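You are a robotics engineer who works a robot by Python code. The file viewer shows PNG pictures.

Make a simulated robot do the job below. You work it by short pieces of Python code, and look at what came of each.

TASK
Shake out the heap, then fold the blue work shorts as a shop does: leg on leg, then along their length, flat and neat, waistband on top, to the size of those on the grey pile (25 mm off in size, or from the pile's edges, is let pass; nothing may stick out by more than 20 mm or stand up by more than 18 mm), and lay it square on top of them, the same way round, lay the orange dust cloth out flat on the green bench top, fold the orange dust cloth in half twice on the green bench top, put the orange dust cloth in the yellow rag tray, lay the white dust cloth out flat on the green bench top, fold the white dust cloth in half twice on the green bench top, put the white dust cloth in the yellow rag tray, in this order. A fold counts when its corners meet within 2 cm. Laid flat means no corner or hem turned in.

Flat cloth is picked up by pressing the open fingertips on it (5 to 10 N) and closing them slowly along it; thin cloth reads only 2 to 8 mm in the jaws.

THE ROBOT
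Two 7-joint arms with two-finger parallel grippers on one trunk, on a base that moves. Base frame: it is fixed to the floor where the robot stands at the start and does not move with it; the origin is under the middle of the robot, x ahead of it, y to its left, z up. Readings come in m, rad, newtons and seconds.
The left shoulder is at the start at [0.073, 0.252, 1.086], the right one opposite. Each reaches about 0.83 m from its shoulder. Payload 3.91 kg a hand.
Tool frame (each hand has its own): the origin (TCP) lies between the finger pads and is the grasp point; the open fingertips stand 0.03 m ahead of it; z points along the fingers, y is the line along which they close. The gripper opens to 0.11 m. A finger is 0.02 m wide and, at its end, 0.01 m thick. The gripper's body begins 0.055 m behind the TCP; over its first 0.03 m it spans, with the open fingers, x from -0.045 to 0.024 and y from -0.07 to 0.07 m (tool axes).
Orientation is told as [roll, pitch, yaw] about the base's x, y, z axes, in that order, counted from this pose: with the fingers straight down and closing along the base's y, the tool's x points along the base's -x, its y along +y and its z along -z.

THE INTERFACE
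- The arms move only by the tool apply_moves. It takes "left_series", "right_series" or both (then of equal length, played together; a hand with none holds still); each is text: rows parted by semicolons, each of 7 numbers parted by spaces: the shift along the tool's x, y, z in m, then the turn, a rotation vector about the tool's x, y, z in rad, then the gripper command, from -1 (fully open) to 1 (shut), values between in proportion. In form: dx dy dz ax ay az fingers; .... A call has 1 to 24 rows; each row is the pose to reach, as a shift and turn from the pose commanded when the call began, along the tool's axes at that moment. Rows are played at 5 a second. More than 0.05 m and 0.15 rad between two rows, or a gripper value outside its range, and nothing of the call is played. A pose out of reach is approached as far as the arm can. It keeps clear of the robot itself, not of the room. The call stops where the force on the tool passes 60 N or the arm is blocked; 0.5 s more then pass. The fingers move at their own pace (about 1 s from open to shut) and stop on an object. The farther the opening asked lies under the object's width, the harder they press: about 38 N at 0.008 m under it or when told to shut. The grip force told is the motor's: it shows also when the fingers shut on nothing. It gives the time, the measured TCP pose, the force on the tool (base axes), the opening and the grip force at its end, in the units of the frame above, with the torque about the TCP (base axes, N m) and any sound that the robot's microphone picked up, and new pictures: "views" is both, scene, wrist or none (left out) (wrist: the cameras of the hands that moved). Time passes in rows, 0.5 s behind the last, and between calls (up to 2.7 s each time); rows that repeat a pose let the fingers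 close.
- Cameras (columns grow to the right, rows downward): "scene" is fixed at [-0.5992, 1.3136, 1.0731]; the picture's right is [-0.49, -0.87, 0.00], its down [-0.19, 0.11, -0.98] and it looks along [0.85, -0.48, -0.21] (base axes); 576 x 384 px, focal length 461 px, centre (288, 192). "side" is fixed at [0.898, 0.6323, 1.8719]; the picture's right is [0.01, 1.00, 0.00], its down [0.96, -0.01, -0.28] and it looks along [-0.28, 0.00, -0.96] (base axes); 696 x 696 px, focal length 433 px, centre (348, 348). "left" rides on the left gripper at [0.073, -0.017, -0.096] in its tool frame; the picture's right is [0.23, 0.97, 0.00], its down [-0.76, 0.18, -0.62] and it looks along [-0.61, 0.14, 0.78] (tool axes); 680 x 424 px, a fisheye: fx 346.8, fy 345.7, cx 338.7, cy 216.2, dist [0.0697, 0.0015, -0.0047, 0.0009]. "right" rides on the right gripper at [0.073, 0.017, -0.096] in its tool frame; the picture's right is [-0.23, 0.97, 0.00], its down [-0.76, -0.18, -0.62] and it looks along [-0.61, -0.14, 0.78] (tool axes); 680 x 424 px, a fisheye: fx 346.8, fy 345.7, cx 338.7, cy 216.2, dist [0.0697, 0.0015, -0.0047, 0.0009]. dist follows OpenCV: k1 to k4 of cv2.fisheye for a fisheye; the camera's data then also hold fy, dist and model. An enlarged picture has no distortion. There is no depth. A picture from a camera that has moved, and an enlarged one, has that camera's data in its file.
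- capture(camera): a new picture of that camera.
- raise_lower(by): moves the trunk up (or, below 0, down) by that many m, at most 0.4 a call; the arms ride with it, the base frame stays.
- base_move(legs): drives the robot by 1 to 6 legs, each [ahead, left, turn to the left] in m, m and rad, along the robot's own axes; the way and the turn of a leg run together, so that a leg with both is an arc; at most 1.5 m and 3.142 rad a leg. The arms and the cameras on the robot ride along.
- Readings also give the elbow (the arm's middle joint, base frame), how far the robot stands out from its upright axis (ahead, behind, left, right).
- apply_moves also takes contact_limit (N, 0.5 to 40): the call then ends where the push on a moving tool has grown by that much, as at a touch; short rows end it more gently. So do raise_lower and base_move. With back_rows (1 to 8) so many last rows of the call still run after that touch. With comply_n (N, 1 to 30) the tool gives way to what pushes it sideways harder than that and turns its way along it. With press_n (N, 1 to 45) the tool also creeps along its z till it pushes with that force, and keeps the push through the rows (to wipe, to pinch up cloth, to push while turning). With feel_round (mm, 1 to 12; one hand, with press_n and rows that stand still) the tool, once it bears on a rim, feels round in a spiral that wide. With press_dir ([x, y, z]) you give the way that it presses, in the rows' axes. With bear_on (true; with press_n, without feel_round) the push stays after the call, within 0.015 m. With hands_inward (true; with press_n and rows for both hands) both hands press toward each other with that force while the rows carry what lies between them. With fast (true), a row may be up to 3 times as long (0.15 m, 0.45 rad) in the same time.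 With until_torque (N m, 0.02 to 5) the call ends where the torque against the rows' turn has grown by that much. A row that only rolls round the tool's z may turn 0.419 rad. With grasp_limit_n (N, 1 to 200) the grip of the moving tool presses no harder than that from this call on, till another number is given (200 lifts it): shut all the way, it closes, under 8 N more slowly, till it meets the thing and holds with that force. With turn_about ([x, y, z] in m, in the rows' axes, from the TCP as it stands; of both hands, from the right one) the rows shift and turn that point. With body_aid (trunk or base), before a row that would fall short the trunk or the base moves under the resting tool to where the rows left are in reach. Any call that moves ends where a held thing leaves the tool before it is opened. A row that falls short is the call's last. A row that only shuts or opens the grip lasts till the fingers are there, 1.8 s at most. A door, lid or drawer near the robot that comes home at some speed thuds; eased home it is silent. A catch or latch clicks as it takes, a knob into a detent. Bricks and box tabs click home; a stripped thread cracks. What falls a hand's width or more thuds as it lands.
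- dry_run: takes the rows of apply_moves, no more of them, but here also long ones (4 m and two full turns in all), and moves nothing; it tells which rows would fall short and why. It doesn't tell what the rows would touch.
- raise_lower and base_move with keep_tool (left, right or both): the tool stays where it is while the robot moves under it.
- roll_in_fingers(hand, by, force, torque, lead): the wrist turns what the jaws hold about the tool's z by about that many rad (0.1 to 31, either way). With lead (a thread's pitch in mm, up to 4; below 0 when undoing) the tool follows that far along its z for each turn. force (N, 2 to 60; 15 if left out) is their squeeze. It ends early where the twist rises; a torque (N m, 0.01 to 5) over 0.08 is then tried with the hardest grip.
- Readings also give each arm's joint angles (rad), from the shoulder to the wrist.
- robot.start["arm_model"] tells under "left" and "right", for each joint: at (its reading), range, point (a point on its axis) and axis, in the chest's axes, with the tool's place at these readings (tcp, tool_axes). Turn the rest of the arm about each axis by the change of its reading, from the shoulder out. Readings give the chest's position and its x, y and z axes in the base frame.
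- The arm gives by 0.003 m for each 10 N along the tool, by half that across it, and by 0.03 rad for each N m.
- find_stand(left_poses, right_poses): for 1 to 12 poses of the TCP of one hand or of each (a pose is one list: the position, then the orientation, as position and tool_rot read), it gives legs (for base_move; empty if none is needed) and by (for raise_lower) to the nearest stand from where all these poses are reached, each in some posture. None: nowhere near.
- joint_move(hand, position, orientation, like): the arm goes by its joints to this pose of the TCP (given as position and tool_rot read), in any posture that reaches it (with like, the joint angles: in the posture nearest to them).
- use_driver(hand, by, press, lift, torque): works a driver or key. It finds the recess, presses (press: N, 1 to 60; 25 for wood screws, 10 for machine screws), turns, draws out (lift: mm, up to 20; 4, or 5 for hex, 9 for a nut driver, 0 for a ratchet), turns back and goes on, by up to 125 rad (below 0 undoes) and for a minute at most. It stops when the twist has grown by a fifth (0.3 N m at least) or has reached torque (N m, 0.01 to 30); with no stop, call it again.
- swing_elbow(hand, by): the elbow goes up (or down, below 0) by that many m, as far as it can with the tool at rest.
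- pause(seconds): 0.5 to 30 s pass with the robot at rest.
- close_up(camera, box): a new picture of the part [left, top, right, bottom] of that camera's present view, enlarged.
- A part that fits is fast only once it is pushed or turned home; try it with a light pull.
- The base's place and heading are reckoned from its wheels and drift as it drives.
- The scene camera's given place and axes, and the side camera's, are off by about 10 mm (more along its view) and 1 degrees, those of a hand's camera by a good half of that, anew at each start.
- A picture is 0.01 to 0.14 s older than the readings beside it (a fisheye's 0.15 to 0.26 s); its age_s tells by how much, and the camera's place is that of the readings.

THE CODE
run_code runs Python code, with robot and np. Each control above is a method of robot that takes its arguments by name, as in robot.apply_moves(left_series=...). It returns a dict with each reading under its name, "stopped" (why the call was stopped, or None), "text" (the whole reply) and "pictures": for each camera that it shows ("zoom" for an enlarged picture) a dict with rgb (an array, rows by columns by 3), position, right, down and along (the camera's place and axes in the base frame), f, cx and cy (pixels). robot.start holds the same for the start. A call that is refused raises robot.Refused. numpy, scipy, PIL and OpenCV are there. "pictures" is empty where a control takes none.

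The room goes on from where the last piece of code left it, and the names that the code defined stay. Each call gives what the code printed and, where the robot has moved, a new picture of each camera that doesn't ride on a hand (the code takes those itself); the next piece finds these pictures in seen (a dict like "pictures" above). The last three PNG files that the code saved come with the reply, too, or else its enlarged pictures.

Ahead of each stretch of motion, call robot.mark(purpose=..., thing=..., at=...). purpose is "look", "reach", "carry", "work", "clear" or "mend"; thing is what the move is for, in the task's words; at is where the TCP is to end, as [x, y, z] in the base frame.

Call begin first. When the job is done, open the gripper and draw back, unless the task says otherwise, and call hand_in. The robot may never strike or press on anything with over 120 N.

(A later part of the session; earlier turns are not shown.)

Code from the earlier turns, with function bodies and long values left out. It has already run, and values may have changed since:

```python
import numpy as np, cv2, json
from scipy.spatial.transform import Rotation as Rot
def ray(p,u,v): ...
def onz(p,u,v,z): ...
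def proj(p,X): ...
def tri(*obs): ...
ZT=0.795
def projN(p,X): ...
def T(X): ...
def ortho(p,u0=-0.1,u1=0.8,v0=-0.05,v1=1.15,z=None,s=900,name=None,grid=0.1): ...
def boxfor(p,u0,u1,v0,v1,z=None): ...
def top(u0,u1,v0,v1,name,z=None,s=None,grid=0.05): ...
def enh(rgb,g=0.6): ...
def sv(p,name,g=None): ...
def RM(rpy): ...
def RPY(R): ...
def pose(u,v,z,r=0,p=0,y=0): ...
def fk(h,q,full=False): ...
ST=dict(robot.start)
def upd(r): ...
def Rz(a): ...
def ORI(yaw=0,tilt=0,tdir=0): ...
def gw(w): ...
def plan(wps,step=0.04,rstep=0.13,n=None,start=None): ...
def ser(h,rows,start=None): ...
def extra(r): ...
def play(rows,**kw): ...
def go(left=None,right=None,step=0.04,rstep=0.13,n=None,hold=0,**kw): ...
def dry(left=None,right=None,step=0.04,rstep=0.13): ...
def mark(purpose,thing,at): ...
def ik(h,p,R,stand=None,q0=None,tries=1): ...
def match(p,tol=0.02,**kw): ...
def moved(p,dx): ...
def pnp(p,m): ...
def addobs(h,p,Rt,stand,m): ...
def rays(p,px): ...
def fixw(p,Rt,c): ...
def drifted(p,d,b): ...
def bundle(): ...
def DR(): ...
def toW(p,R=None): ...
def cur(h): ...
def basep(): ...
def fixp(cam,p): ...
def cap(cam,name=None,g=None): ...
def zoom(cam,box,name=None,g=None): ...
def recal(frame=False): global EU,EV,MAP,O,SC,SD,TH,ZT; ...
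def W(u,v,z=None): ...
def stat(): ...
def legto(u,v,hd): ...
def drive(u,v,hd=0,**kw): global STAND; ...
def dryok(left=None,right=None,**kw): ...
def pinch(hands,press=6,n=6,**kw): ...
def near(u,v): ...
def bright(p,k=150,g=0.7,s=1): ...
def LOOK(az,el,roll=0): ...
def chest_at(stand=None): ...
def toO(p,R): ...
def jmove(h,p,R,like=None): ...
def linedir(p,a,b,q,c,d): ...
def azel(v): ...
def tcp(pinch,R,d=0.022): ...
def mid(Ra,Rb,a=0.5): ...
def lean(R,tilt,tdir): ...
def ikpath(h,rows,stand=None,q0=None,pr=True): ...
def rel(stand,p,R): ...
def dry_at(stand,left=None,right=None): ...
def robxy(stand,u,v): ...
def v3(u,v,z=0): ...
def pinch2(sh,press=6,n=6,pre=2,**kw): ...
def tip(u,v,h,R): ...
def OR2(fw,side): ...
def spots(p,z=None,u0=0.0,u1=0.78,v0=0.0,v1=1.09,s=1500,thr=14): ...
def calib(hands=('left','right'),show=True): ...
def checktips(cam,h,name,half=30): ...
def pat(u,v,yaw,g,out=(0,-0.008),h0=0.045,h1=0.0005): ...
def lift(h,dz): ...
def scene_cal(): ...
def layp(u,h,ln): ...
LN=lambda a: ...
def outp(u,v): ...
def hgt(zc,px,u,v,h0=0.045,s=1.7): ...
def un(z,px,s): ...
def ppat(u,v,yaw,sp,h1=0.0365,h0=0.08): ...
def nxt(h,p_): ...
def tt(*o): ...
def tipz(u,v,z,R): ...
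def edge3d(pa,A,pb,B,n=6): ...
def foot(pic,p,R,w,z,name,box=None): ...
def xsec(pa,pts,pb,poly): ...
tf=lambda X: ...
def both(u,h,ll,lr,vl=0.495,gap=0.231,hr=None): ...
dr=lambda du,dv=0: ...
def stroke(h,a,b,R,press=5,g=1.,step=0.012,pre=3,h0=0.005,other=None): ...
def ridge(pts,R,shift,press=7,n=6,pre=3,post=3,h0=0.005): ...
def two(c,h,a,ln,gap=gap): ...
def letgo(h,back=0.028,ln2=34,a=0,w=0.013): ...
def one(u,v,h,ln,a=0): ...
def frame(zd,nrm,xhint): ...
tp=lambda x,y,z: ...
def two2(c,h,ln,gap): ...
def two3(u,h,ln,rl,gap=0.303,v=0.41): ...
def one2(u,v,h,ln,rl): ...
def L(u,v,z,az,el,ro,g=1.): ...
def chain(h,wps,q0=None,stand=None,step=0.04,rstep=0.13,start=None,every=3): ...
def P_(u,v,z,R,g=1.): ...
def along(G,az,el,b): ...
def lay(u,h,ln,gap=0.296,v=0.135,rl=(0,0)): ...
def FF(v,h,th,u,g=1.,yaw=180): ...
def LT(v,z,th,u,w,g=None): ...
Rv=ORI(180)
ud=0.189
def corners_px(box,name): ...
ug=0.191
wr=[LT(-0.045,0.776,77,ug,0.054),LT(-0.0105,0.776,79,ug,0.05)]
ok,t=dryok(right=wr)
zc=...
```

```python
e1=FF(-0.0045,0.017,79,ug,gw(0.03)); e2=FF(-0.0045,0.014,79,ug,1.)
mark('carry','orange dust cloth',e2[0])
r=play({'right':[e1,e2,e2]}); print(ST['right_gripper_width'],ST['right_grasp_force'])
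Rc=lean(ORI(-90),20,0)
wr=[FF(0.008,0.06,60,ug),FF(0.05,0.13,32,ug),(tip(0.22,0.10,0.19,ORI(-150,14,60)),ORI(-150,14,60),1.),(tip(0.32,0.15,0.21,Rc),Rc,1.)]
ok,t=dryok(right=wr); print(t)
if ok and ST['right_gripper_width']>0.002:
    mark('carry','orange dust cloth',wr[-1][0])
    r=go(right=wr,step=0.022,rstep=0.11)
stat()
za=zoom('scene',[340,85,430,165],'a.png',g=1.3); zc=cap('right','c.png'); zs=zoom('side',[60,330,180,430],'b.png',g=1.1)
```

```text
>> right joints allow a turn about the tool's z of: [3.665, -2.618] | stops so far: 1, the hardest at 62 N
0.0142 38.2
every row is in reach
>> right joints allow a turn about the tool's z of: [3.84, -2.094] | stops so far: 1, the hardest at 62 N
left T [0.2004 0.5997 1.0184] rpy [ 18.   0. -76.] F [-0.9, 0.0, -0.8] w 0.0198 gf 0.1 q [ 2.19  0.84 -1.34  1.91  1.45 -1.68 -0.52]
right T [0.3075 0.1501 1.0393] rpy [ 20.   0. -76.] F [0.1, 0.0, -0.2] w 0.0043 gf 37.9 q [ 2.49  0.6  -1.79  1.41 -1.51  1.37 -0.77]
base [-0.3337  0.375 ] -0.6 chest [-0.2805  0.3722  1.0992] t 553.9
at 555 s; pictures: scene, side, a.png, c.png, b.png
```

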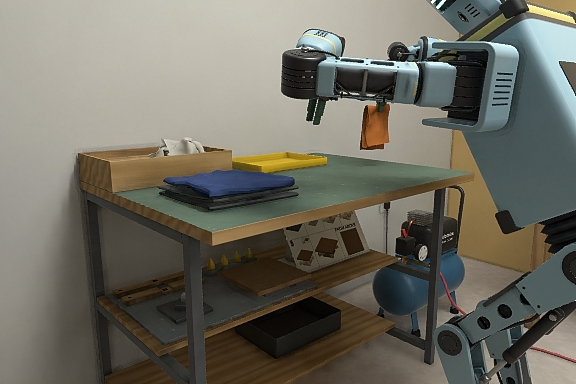

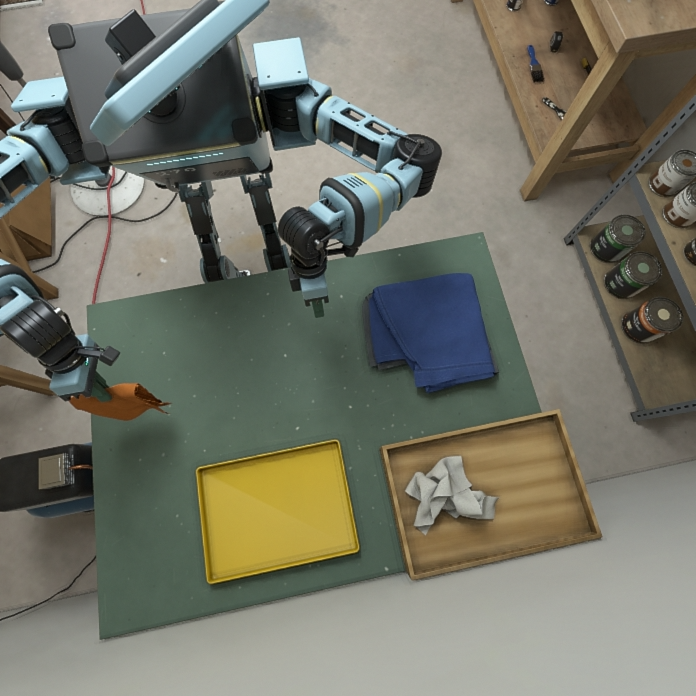

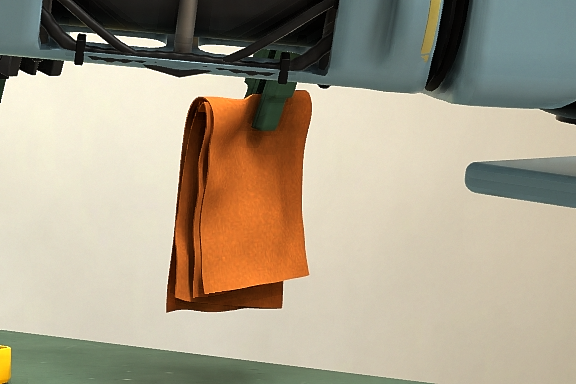

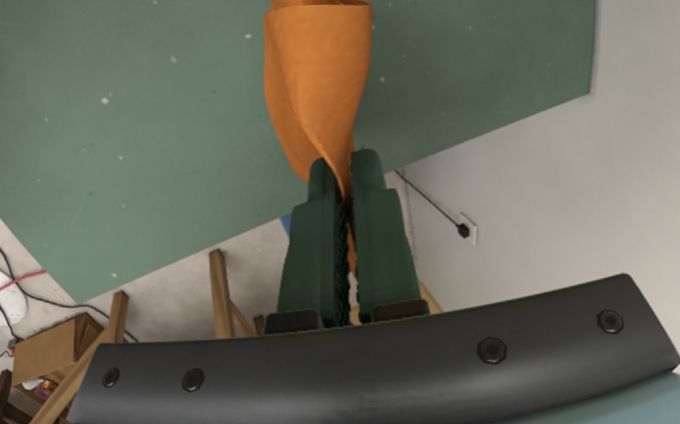

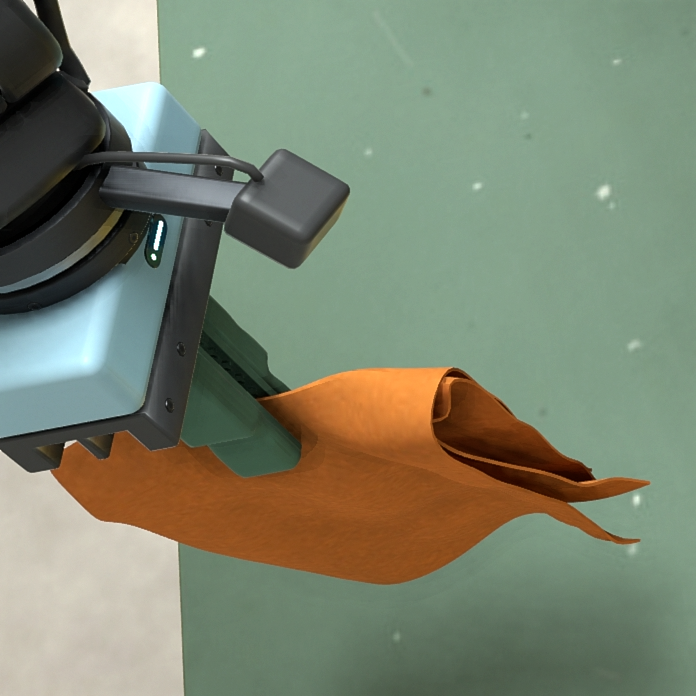

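```python
za=zoom('scene',[355,135,391,159],'a.png',g=1.4); zs=zoom('side',[145,392,178,425],'b.png',g=1.2)
stand=(-0.16,0.56,0); vt=0.335
LD=[one2(0.655,vt,0.17,26,0),one2(0.652,vt,0.135,30,0),one2(0.625,vt,0.10,36,0),one2(0.585,vt,0.055,42,0),one2(0.548,vt,0.019,44,0)]
print(dry_at(stand,right=LD))
```

```text
right hand would fall short: row 1 (row 1: the arm is stretched; short by 0.016 m and 0.017 rad; another posture of the arm reaches the last pose; with body_aid the robot looks for a place from which the rows are in reach)
at 555 s; pictures: scene, side, a.png, b.png
```

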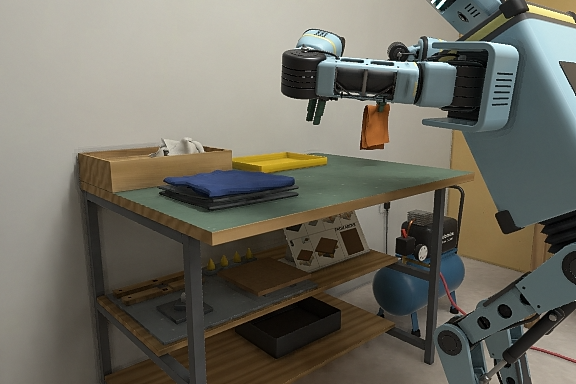

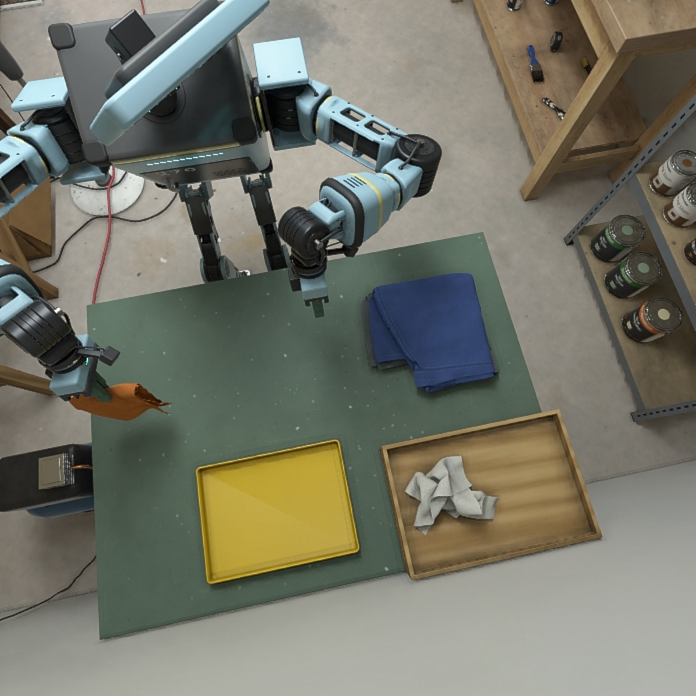

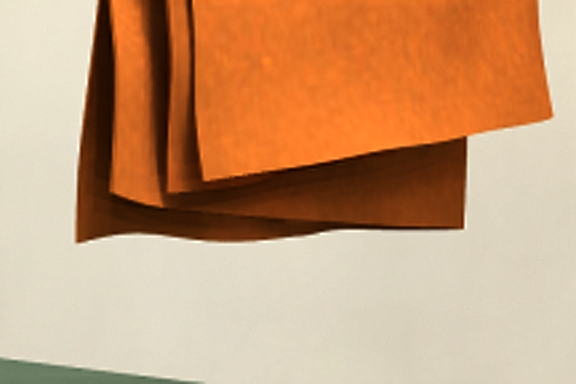

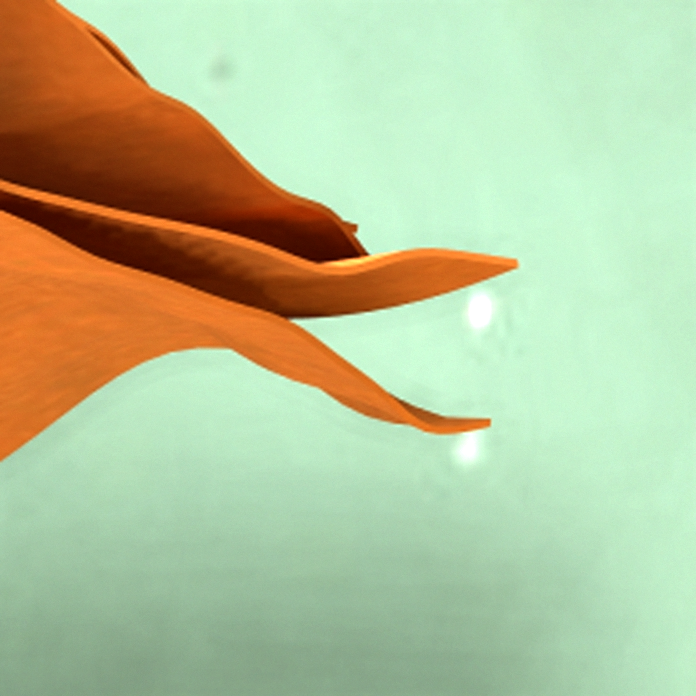

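```python
for a,b in (((76,243),(490,424)),((110,193),(517,264)),((167,193),(368,256)),((204,181),(357,229))): print(tt((za,*a),(zs,*b)))
for stand in ((-0.15,0.56,0),(-0.145,0.58,0)):
    LD=[one2(0.64,vt,0.17,32,0),one2(0.645,vt,0.135,34,0),one2(0.62,vt,0.10,38,0),one2(0.582,vt,0.055,42,0),one2(0.546,vt,0.019,44,0)]
    print(dry_at(stand,right=LD))
zs2=zoom('side',[65,375,180,430],'b.png',g=1.2)
```

```text
(array([0.3444, 0.2163, 0.8676]), array([0.0013, 0.0013]))
(array([0.3251, 0.2276, 0.8818]), array([0.0011, 0.0011]))
(array([0.3214, 0.2081, 0.8815]), array([0.0011, 0.0011]))
(array([0.3156, 0.2057, 0.8835]), array([0.0015, 0.0015]))
every row is in reach
every row is in reach
at 555 s; pictures: scene, side, b.png
```

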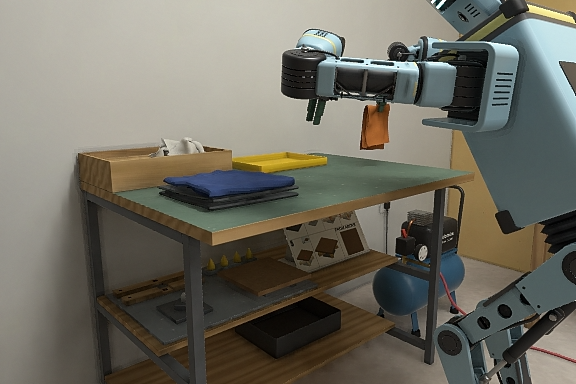

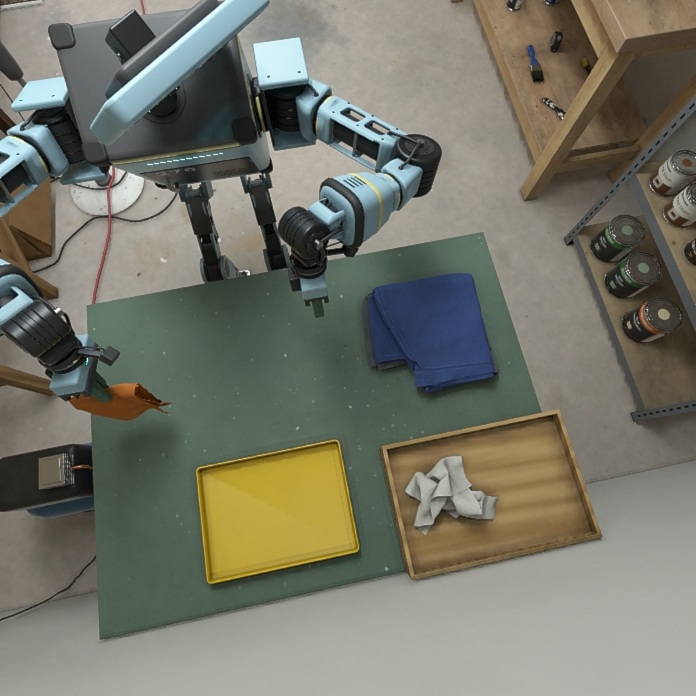

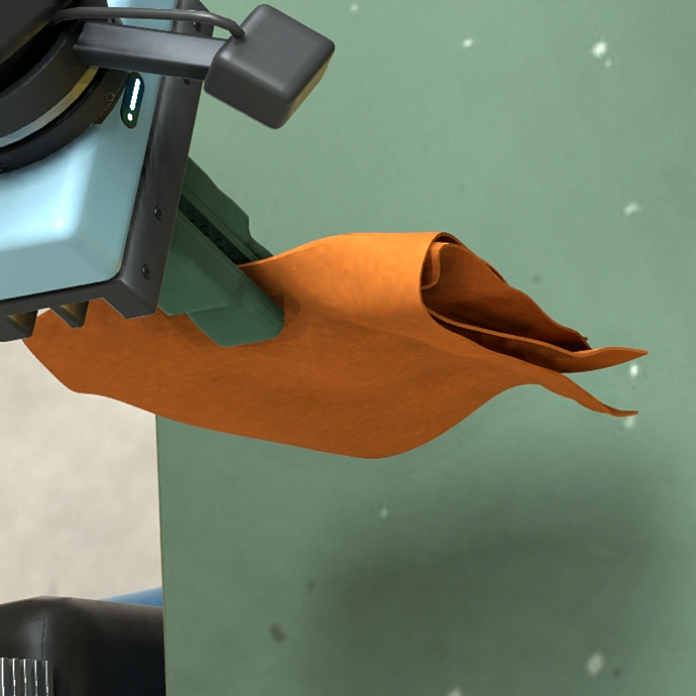

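```python
stand=(-0.15,0.57,0)
def one3(u,v,h,ln,g=1.,yaw=-270):
    R=lean(ORI(yaw),ln,0); return (tip(u,v,h,R),R,g)
pR,RR=cur('right'); b=basep()
# pose of the right hand after the drive
p_after=W(stand[0],stand[1],0)+Rz(0.6)@(pR-np.array([b[0],b[1],0])); R_after=Rz(0.6)@RR
LD=[one3(0.54,vt,0.205,16,yaw=-150),one3(0.58,vt,0.195,20,yaw=-210),one3(0.64,vt,0.17,30),one3(0.65,vt,0.145,32),one3(0.635,vt,0.122,32),one3(0.59,vt,0.075,33),one3(0.555,vt,0.038,33)]
q=chain('right',LD,stand=stand,start={'right':(p_after,R_after)},every=3)
print(dry_at(stand,right=LD))
```

```text
0 [0.51 0.35 1.01] 0.0 [ 2.49  0.59 -1.79  1.39 -1.5   1.38 -0.66] [0.19 0.16 1.19]
3 [0.52 0.34 1.01] 0.0 [ 2.47  0.55 -1.8   1.28 -1.48  1.39 -0.35] [0.2  0.17 1.19]
6 [0.53 0.34 1.01] 0.0 [ 2.45  0.51 -1.8   1.17 -1.45  1.41 -0.04] [0.21 0.18 1.19]
9 [0.55 0.33 1.  ] 0.0 [ 2.44  0.48 -1.8   1.09 -1.43  1.39  0.29] [0.21 0.19 1.18]
12 [0.56 0.33 1.  ] 0.0 [ 2.43  0.45 -1.82  1.04 -1.43  1.36  0.65] [0.22 0.2  1.18]
15 [0.58 0.34 1.  ] 0.0 [ 2.41  0.42 -1.83  0.97 -1.44  1.32  1.01] [0.22 0.21 1.18]
18 [0.6  0.34 0.99] 0.0 [ 2.39  0.41 -1.83  0.93 -1.45  1.25  1.37] [0.23 0.21 1.17]
21 [0.62 0.34 0.99] 0.0 [ 2.37  0.38 -1.84  0.88 -1.48  1.17  1.74] [0.23 0.22 1.16]
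24 [0.65 0.33 0.96] 0.0 [ 2.31  0.32 -1.86  0.77 -1.51  1.06  2.05] [0.24 0.24 1.15]
27 [0.58 0.34 0.87] 0.0 [ 2.28  0.55 -1.99  1.31 -1.81  0.89  2.49] [0.22 0.17 1.13]
28 [0.56 0.34 0.84] 0.0 [ 2.26  0.6  -2.02  1.45 -1.92  0.87  2.63] [0.21 0.15 1.12]
worst 0
right hand would fall short: row 3, 4, 5, 6, 7 (row 3: joint 7 at its end (1 is at the shoulder); short by 0.014 m and 1.152 rad; another posture of the arm reaches the last pose; with body_aid the robot looks for a place from which the rows are in reach)
at 555 s; pictures: scene, side
```

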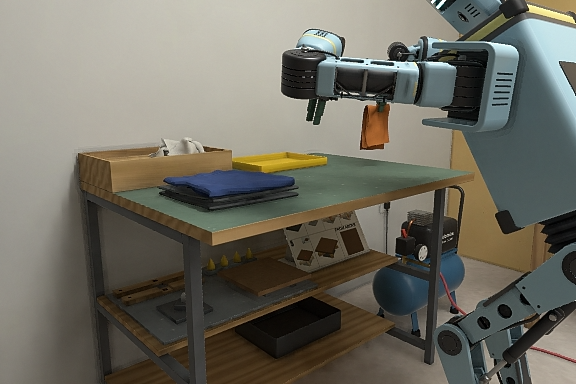

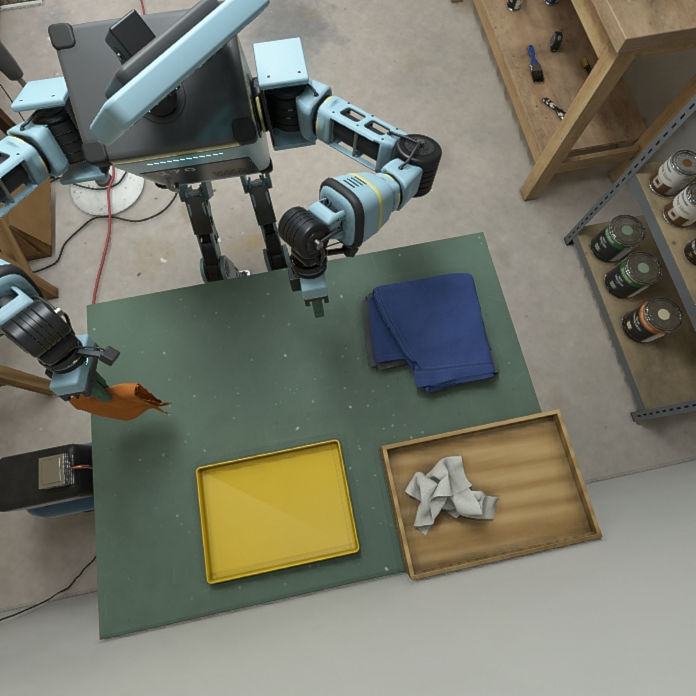

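```python
mark('carry','orange dust cloth',p_after)
r=drive(-0.155,0.57,0); calib(); stat()
zl=cap('left','c.png'); zr=cap('right','a.png')
```

```text
>> stops so far: 1, the hardest at 62 N
left spots 25 matched 8 shift [ 0.0124 -0.0067] 0.0
right spots 32 matched 12 shift [ 0.0109 -0.0103] -0.5
drift [ 0.0078  0.0069 -0.0506] zt 0.8003
left T [0.3758 0.7959 1.0196] rpy [ 18.  -0. -75.] F [-0.4, 0.2, 0.3] w 0.0198 gf 0.1 q [ 2.19  0.84 -1.34  1.91  1.45 -1.68 -0.52]
right T [0.4873 0.3445 1.0392] rpy [ 20.   0. -76.] F [0.0, -0.8, -0.1] w 0.0043 gf 38.3 q [ 2.49  0.59 -1.79  1.4  -1.51  1.38 -0.77]
base [-0.1579  0.5669] -0.3 chest [-0.1052  0.5646  1.0993] t 557.7
at 558 s; pictures: scene, side, c.png, a.png
```

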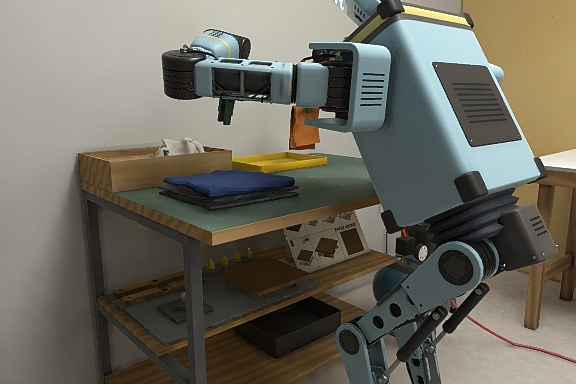

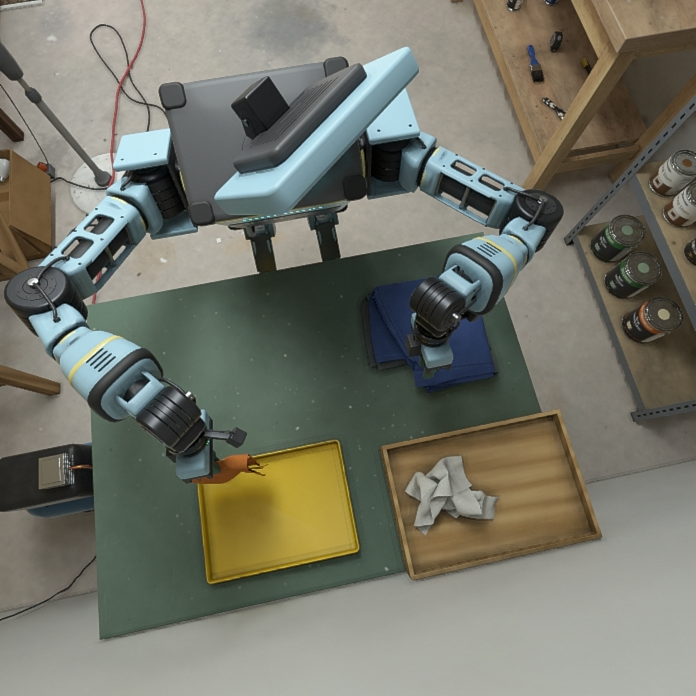

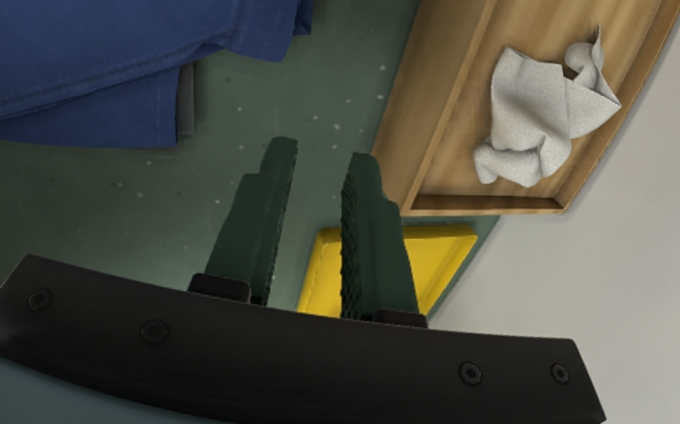

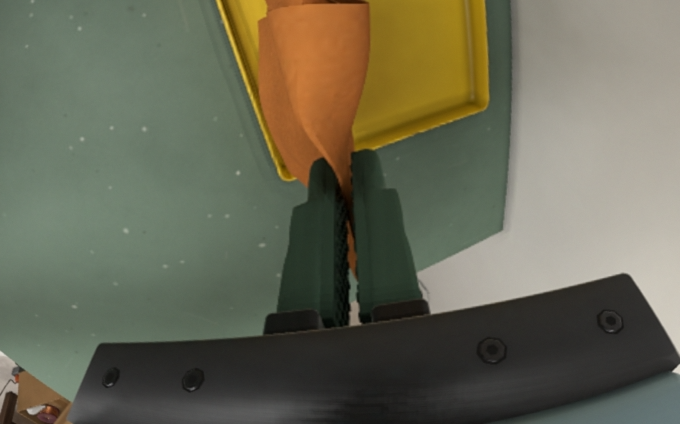

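```python
vt=0.338
w1=[one3(0.54,vt,0.205,16,yaw=-150),one3(0.58,vt,0.195,20,yaw=-210),one3(0.635,vt,0.16,29)]
rows=plan({'right':w1},0.03,0.125); print(len(rows['right']))
mark('carry','orange dust cloth',w1[-1][0])
r=play(rows); stat()
zs=zoom('side',[190,480,310,590],'b.png',g=1.1); za=zoom('scene',[240,95,345,175],'a.png',g=1.3); zr=cap('right','c.png')
```

```text
26
>> right joints allow a turn about the tool's z of: [2.443, -3.491] | stops so far: 1, the hardest at 62 N
>> right joints allow a turn about the tool's z of: [0.873, -4.887] | stops so far: 1, the hardest at 62 N
left T [0.3772 0.7963 1.0184] rpy [ 18.  -0. -75.] F [-0.4, 0.1, 0.9] w 0.0198 gf 0.0 q [ 2.19  0.84 -1.34  1.91  1.45 -1.68 -0.52]
right T [0.622  0.3384 0.9876] rpy [-29.  -0. 104.] F [-0.5, 1.1, 0.7] w 0.0043 gf 37.5 q [ 2.29  0.29 -1.82  0.71 -1.51  1.11  2.02]
base [-0.1576  0.5674] -0.3 chest [-0.1056  0.5661  1.0995] t 565.1
at 566 s; pictures: scene, side, b.png, a.png, c.png
```

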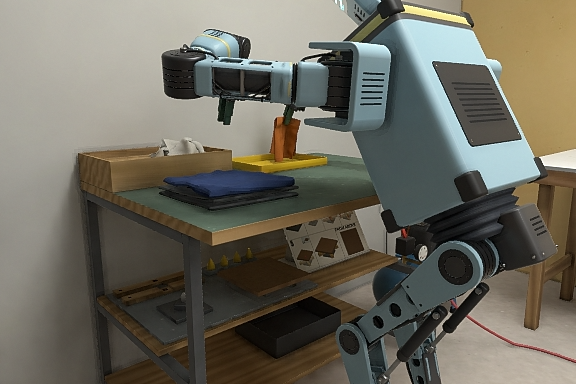

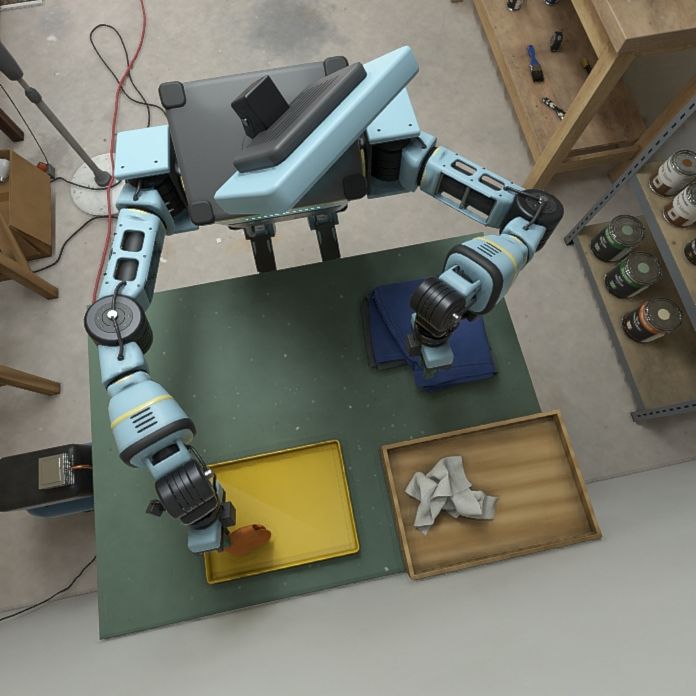

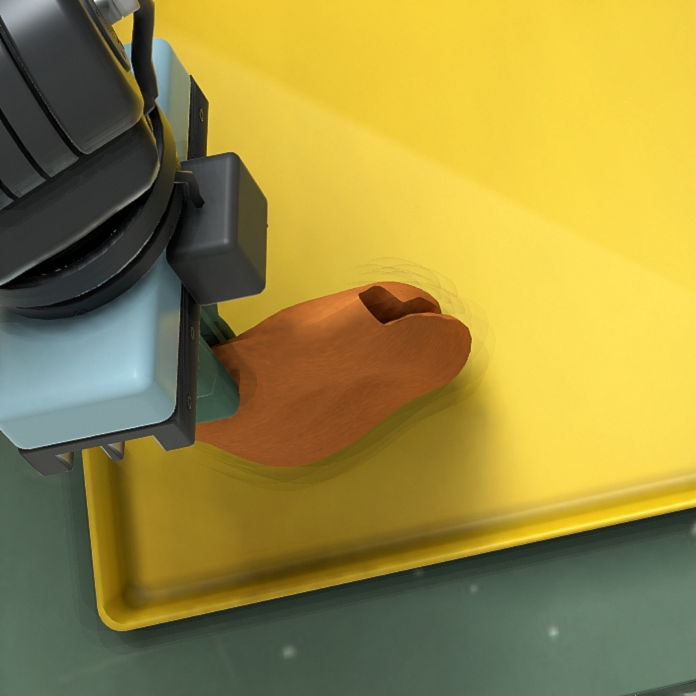

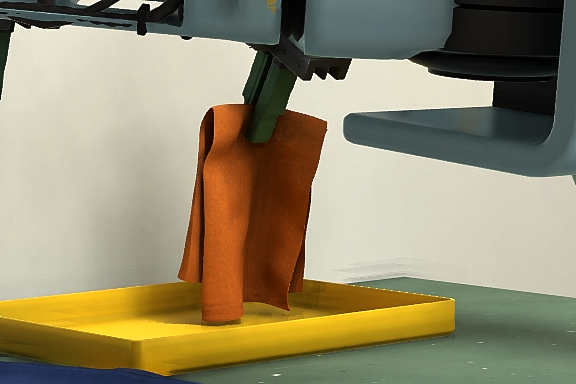

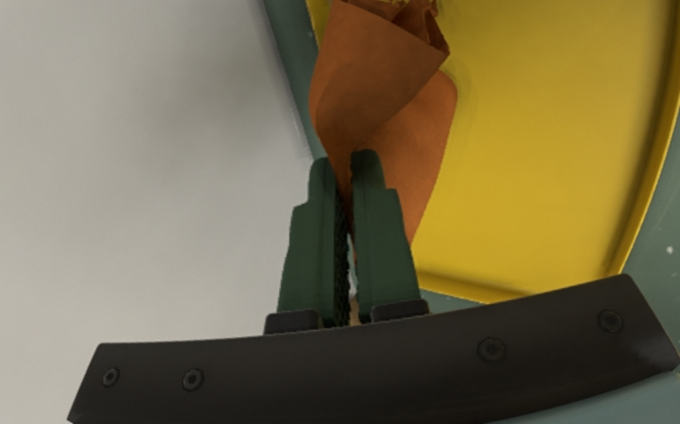

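```python
w1=[one3(0.60,vt,0.21,20,yaw=-245),(tip(0.47,0.26,0.215,ORI(-200,6,0)),ORI(-200,6,0),1.),(tip(0.368,0.165,0.2,ORI(180)),ORI(180),1.)]
ok,t=dryok(right=w1); print(t)
if ok:
    mark('mend','orange dust cloth',w1[-1][0])
    r=go(right=w1,step=0.035,rstep=0.12)
    mark('mend','orange dust cloth',tip(0.19,-0.028,0.2,ORI(180)))
    r=drive(-0.334,0.375,0); calib(); stat()
    za=zoom('scene',[395,85,485,185],'a.png',g=1.3); zr=cap('right','c.png')
```

```text
every row is in reach
>> right joints allow a turn about the tool's z of: [2.443, -3.491] | stops so far: 1, the hardest at 62 N
>> stops so far: 1, the hardest at 62 N
left spots 49 matched 19 shift [-0.0102  0.0043] 0.0
right spots 17 matched 7 shift [-0.0136  0.0052] 0.0
drift [-0.0048  0.0105 -0.0518] zt 0.7996
left T [0.1993 0.609  1.0197] rpy [ 18.   0. -75.] F [0.2, 0.3, -0.1] w 0.0198 gf 0.1 q [ 2.2   0.84 -1.33  1.91  1.46 -1.69 -0.52]
right T [ 0.1948 -0.0271  1.0312] rpy [  -0.   -0. -165.] F [0.2, -0.1, -0.1] w 0.0042 gf 37.6 q [ 2.58  1.03 -1.84  1.55 -1.33  1.72  0.5 ]
base [-0.3292  0.3733] 0.0 chest [-0.2785  0.373   1.0971] t 572.7
at 574 s; pictures: scene, side, a.png, c.png
```

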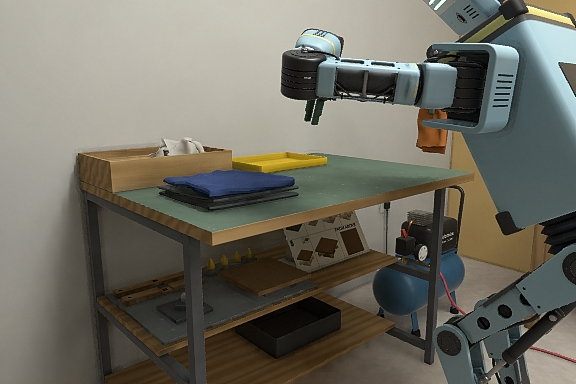

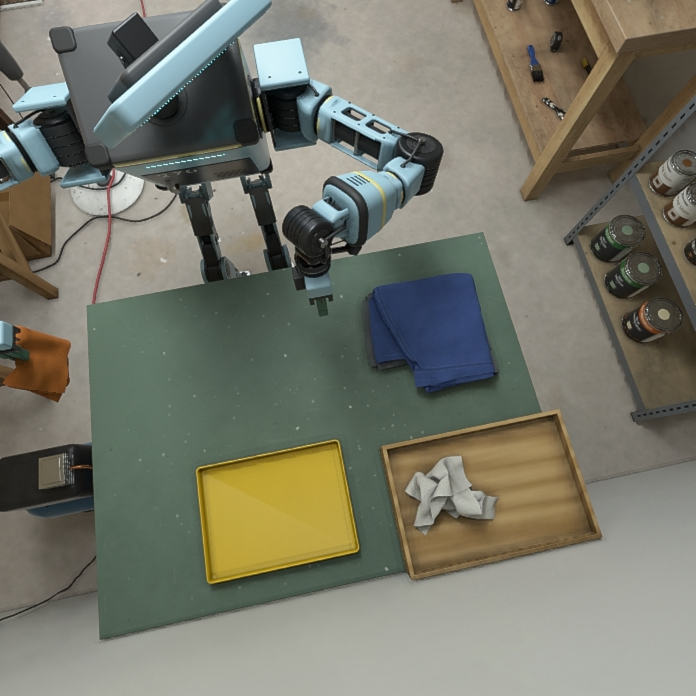

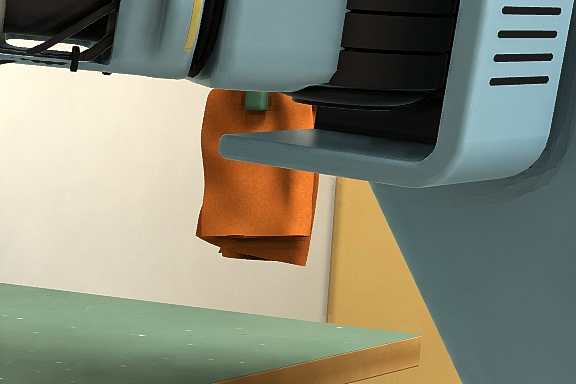

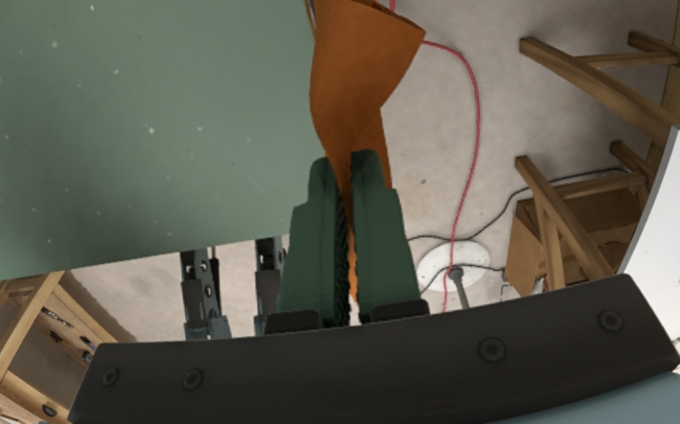

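```python
u=0.19
wr=[FF(-0.04,0.13,0,u),FF(-0.035,0.085,-5,u),FF(0.02,0.07,-25,u),FF(0.07,0.04,-40,u),FF(0.108,0.018,-46,u)]
ok,t=dryok(right=wr); print(t)
if ok:
    mark('mend','orange dust cloth',wr[-1][0])
    r=go(right=wr,step=0.018,rstep=0.1); stat()
    zb=top(0.08,0.32,-0.10,0.22,'b.png',z=ZT+0.004); zc=cap('right','c.png'); za=zoom('scene',[385,135,475,195],'a.png',g=1.3)
```

```text
every row is in reach
>> right joints allow a turn about the tool's z of: [1.745, -4.189] | stops so far: 1, the hardest at 62 N
left T [0.1994 0.6091 1.0195] rpy [ 18.   0. -75.] F [-0.5, 1.2, 0.2] w 0.0198 gf 0.1 q [ 2.19  0.84 -1.34  1.91  1.45 -1.69 -0.52]
right T [0.1902 0.1325 0.8374] rpy [  46.    0. -166.] F [-0.2, -0.2, 1.2] w 0.0042 gf 37.6 q [ 2.23  0.37 -2.1   1.6  -1.75  1.83  1.21]
base [-0.3295  0.3731] 0.0 chest [-0.2793  0.3746  1.0977] t 578.8
at 579 s; pictures: scene, side, b.png, c.png, a.png
```

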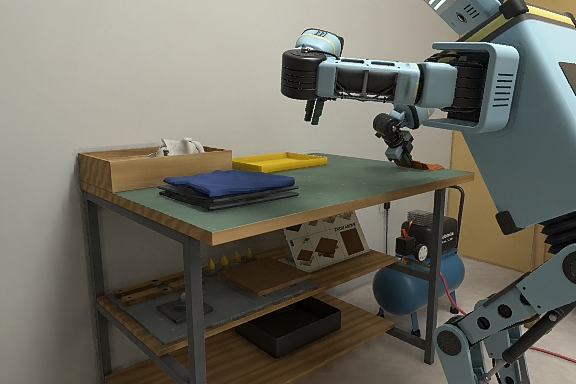

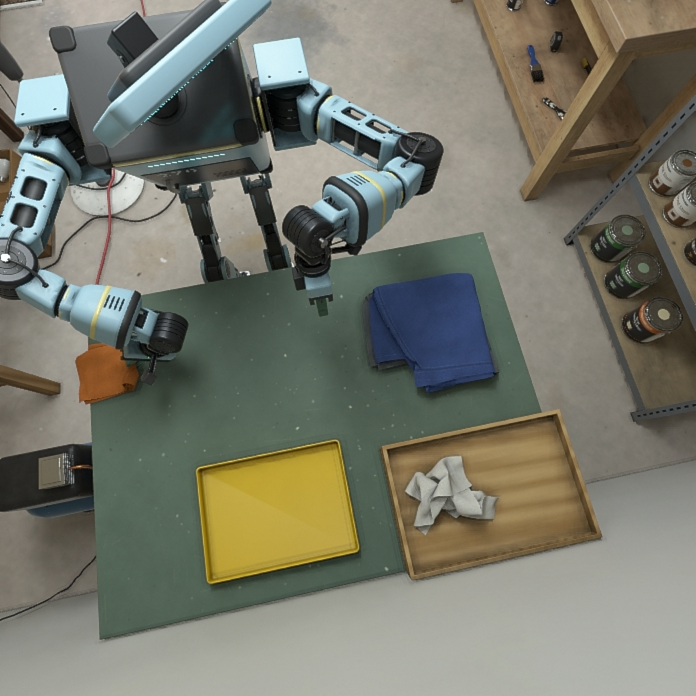

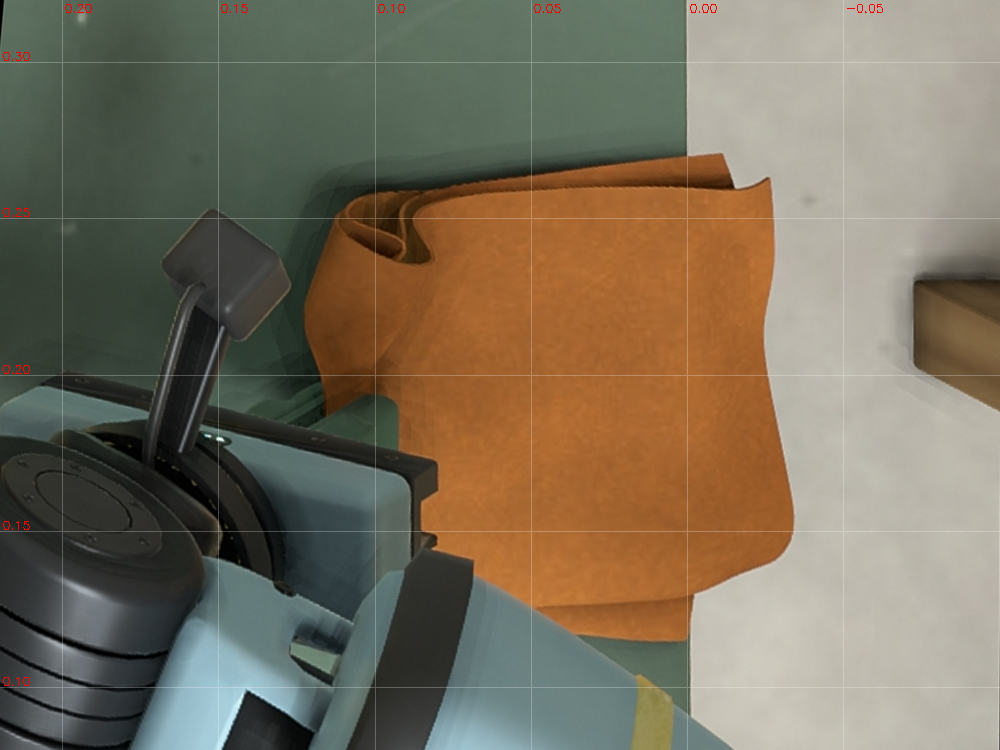

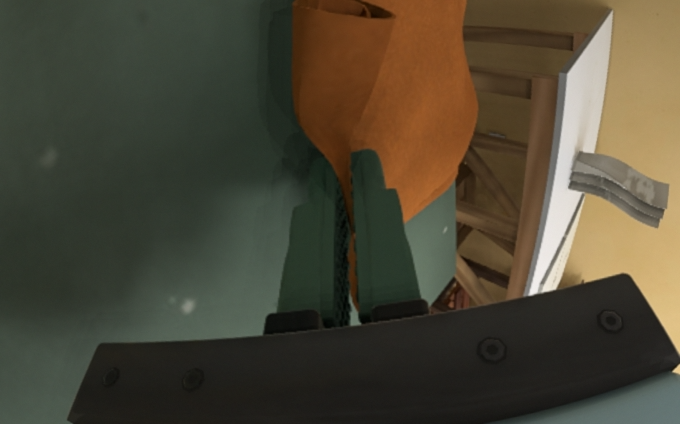

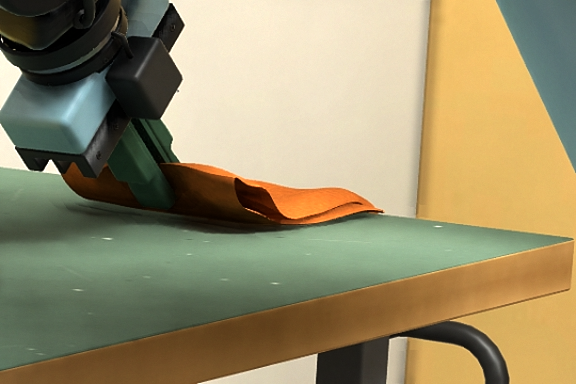

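```python
wr=[FF(0.111,0.020,-46,u,gw(0.016)),FF(0.128,0.021,-46,u,gw(0.018)),FF(0.152,0.028,-40,u,gw(0.018)),FF(0.165,0.06,-28,u,gw(0.018))]
mark('clear','orange dust cloth',wr[-1][0])
r=go(right=wr,step=0.011,rstep=0.09)
wr=[FF(0.12,0.10,0,u,gw(0.02)),FF(-0.0,0.095,35,u,gw(0.03)),FF(-0.06,0.055,60,u,gw(0.04)),FF(-0.066,0.012,72,u,gw(0.045))]
ok,t=dryok(right=wr); print(t)
if ok:
    mark('reach','orange dust cloth',wr[-1][0])
    r=go(right=wr,step=0.03,rstep=0.13); stat()
zb=top(0.08,0.32,-0.10,0.22,'b.png',z=ZT+0.004); zc=zoom('right',[230,0,470,260],'c.png',g=1.3); za=zoom('scene',[385,145,460,195],'a.png',g=1.3)
```

```text
>> right joints allow a turn about the tool's z of: [1.745, -4.189] | stops so far: 1, the hardest at 62 N
every row is in reach
>> right joints allow a turn about the tool's z of: [3.665, -2.443] | stops so far: 1, the hardest at 62 N
left T [0.2002 0.6077 1.0216] rpy [ 18.   0. -75.] F [0.8, 0.2, 0.0] w 0.0198 gf 0.1 q [ 2.2   0.84 -1.33  1.91  1.46 -1.7  -0.52]
right T [ 0.1917 -0.0938  0.8198] rpy [ -72.    0. -166.] F [-1.2, -0.5, 0.2] w 0.0451 gf 0.1 q [ 1.68  0.91 -1.55  0.48 -0.3   1.85 -0.53]
base [-0.3294  0.3731] 0.0 chest [-0.2783  0.3739  1.0935] t 584.3
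at 584 s; pictures: scene, side, b.png, c.png, a.png
```

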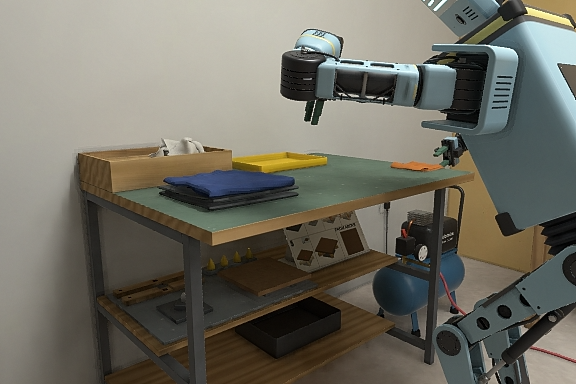

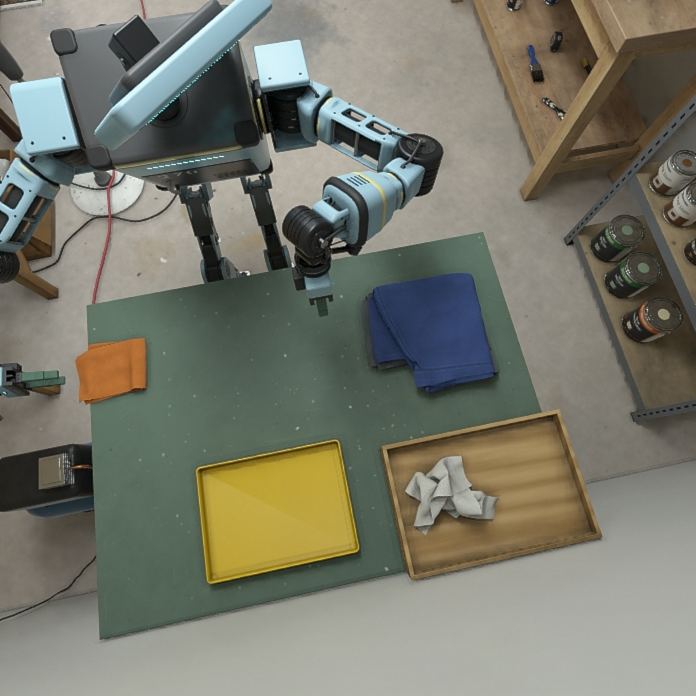

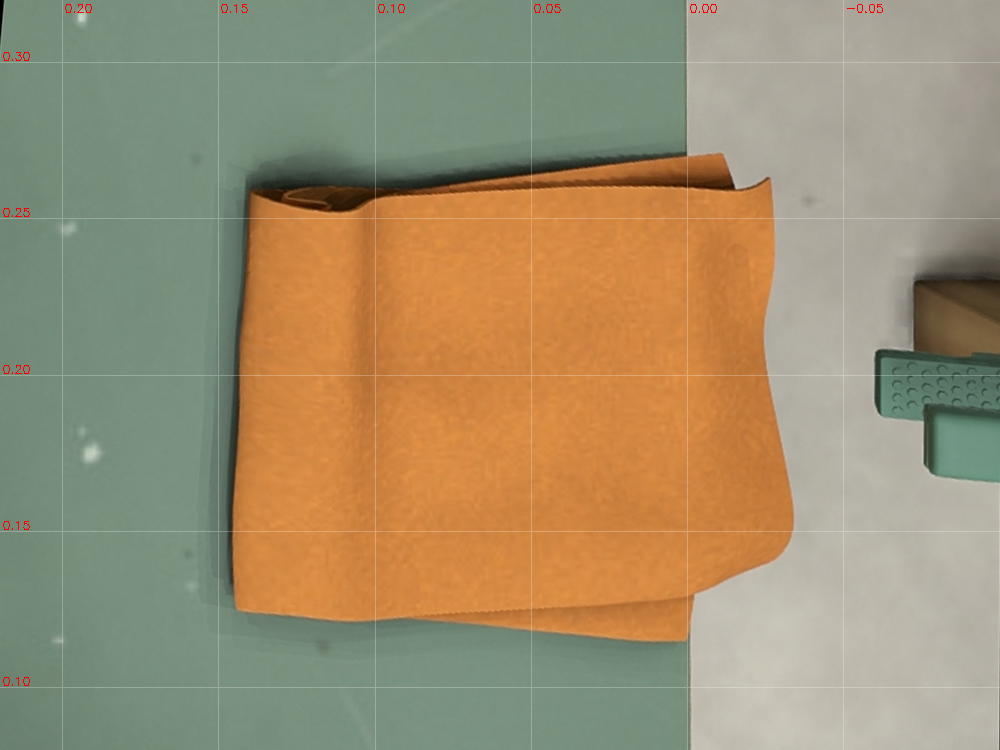

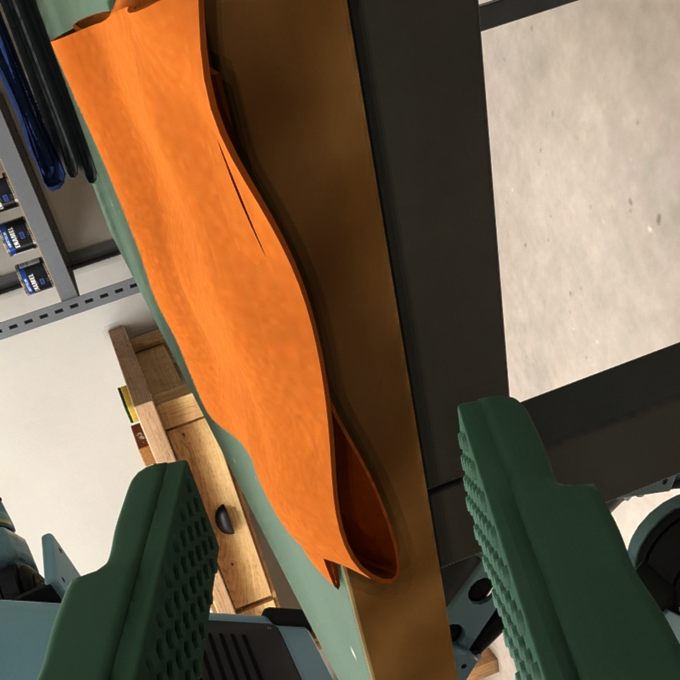

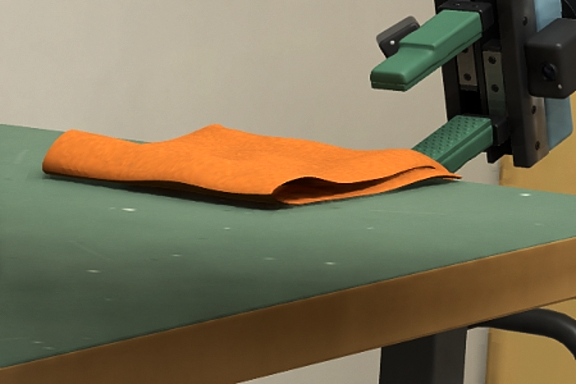

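```python
zs=zoom('side',[60,335,135,410],'b.png',g=1.15); zc=zoom('right',[300,110,420,230],'c.png',g=1.4); zc2=zoom('right',[260,0,400,110],'a.png',g=1.4)
def HZ(u,v,z,az,ln,cam,g=1.,roll=0):
    """fingers toward az, leaned ln from vertical, closing in the vertical plane; cam=+1 camera on the left"""
    R=ORI(az-90*cam,ln,az)@Rot.from_euler('z',np.radians(roll)).as_matrix(); return (tipz(u,v,z,R),R,g)
for cam,az in ((1,12),(-1,27)):
    print('cam',cam)
    if cam==1: wr=[(tip(0.15,-0.075,0.03,ORI(-135,65,55)),ORI(-135,65,55),1.)]
    else: wr=[HZ(0.13,-0.07,0.815,55,74,-1)]
    wr=wr+[HZ(0.10,-0.035,0.81,az,75,cam),HZ(0.162,-0.018,0.797,az,75,cam)]
    chain('right',wr,every=4)
```

```text
cam 1
0 [ 0.19 -0.07  0.81] 0.0 [ 1.68  1.03 -1.54  0.7  -0.33  1.71 -0.6 ] [-0.08 -0.15  1.  ]
4 [ 0.17 -0.07  0.82] 0.0 [ 1.64  1.32 -1.48  1.19 -0.38  1.3  -0.95] [-0.16 -0.19  1.04]
8 [ 0.16 -0.08  0.83] 0.0 [ 1.55  1.52 -1.46  1.5  -0.26  0.94 -1.46] [-0.22 -0.21  1.06]
12 [ 0.14 -0.07  0.83] 0.0 [ 1.54  1.68 -1.52  1.78 -0.2   0.59 -1.96] [-0.27 -0.21  1.09]
16 [ 0.11 -0.06  0.82] 0.0 [ 1.81  1.81 -1.85  2.05 -0.12  0.19 -2.55] [-0.31 -0.21  1.09]
20 [ 0.1  -0.05  0.81] 0.0 [ 2.46  2.   -2.49  2.22 -0.41 -0.09 -2.93] [-0.37 -0.19  1.02]
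24 [ 0.16 -0.02  0.8 ] 0.0 [ 2.21  1.51 -2.52  2.13 -1.05 -0.68 -2.33] [-0.22 -0.21  1.06]
worst 0
cam -1
0 [ 0.18 -0.07  0.81] 0.0 [ 1.63  1.11 -1.54  0.83 -0.23  1.61 -0.47] [-0.11 -0.16  1.  ]
4 [ 0.13 -0.07  0.81] 0.0 [ 1.47  1.55 -1.58  1.54  0.13  0.94 -0.61] [-0.23 -0.21  1.06]
8 [ 0.1  -0.04  0.81] 0.0 [ 1.56  1.74 -1.88  2.07  1.13  0.51 -1.54] [-0.29 -0.21  1.09]
10 [ 0.16 -0.02  0.8 ] 0.0 [ 1.61  1.56 -1.85  1.97  1.38  0.44 -1.72] [-0.24 -0.21  1.06]
worst 0
at 584 s; pictures: b.png, c.png, a.png
```

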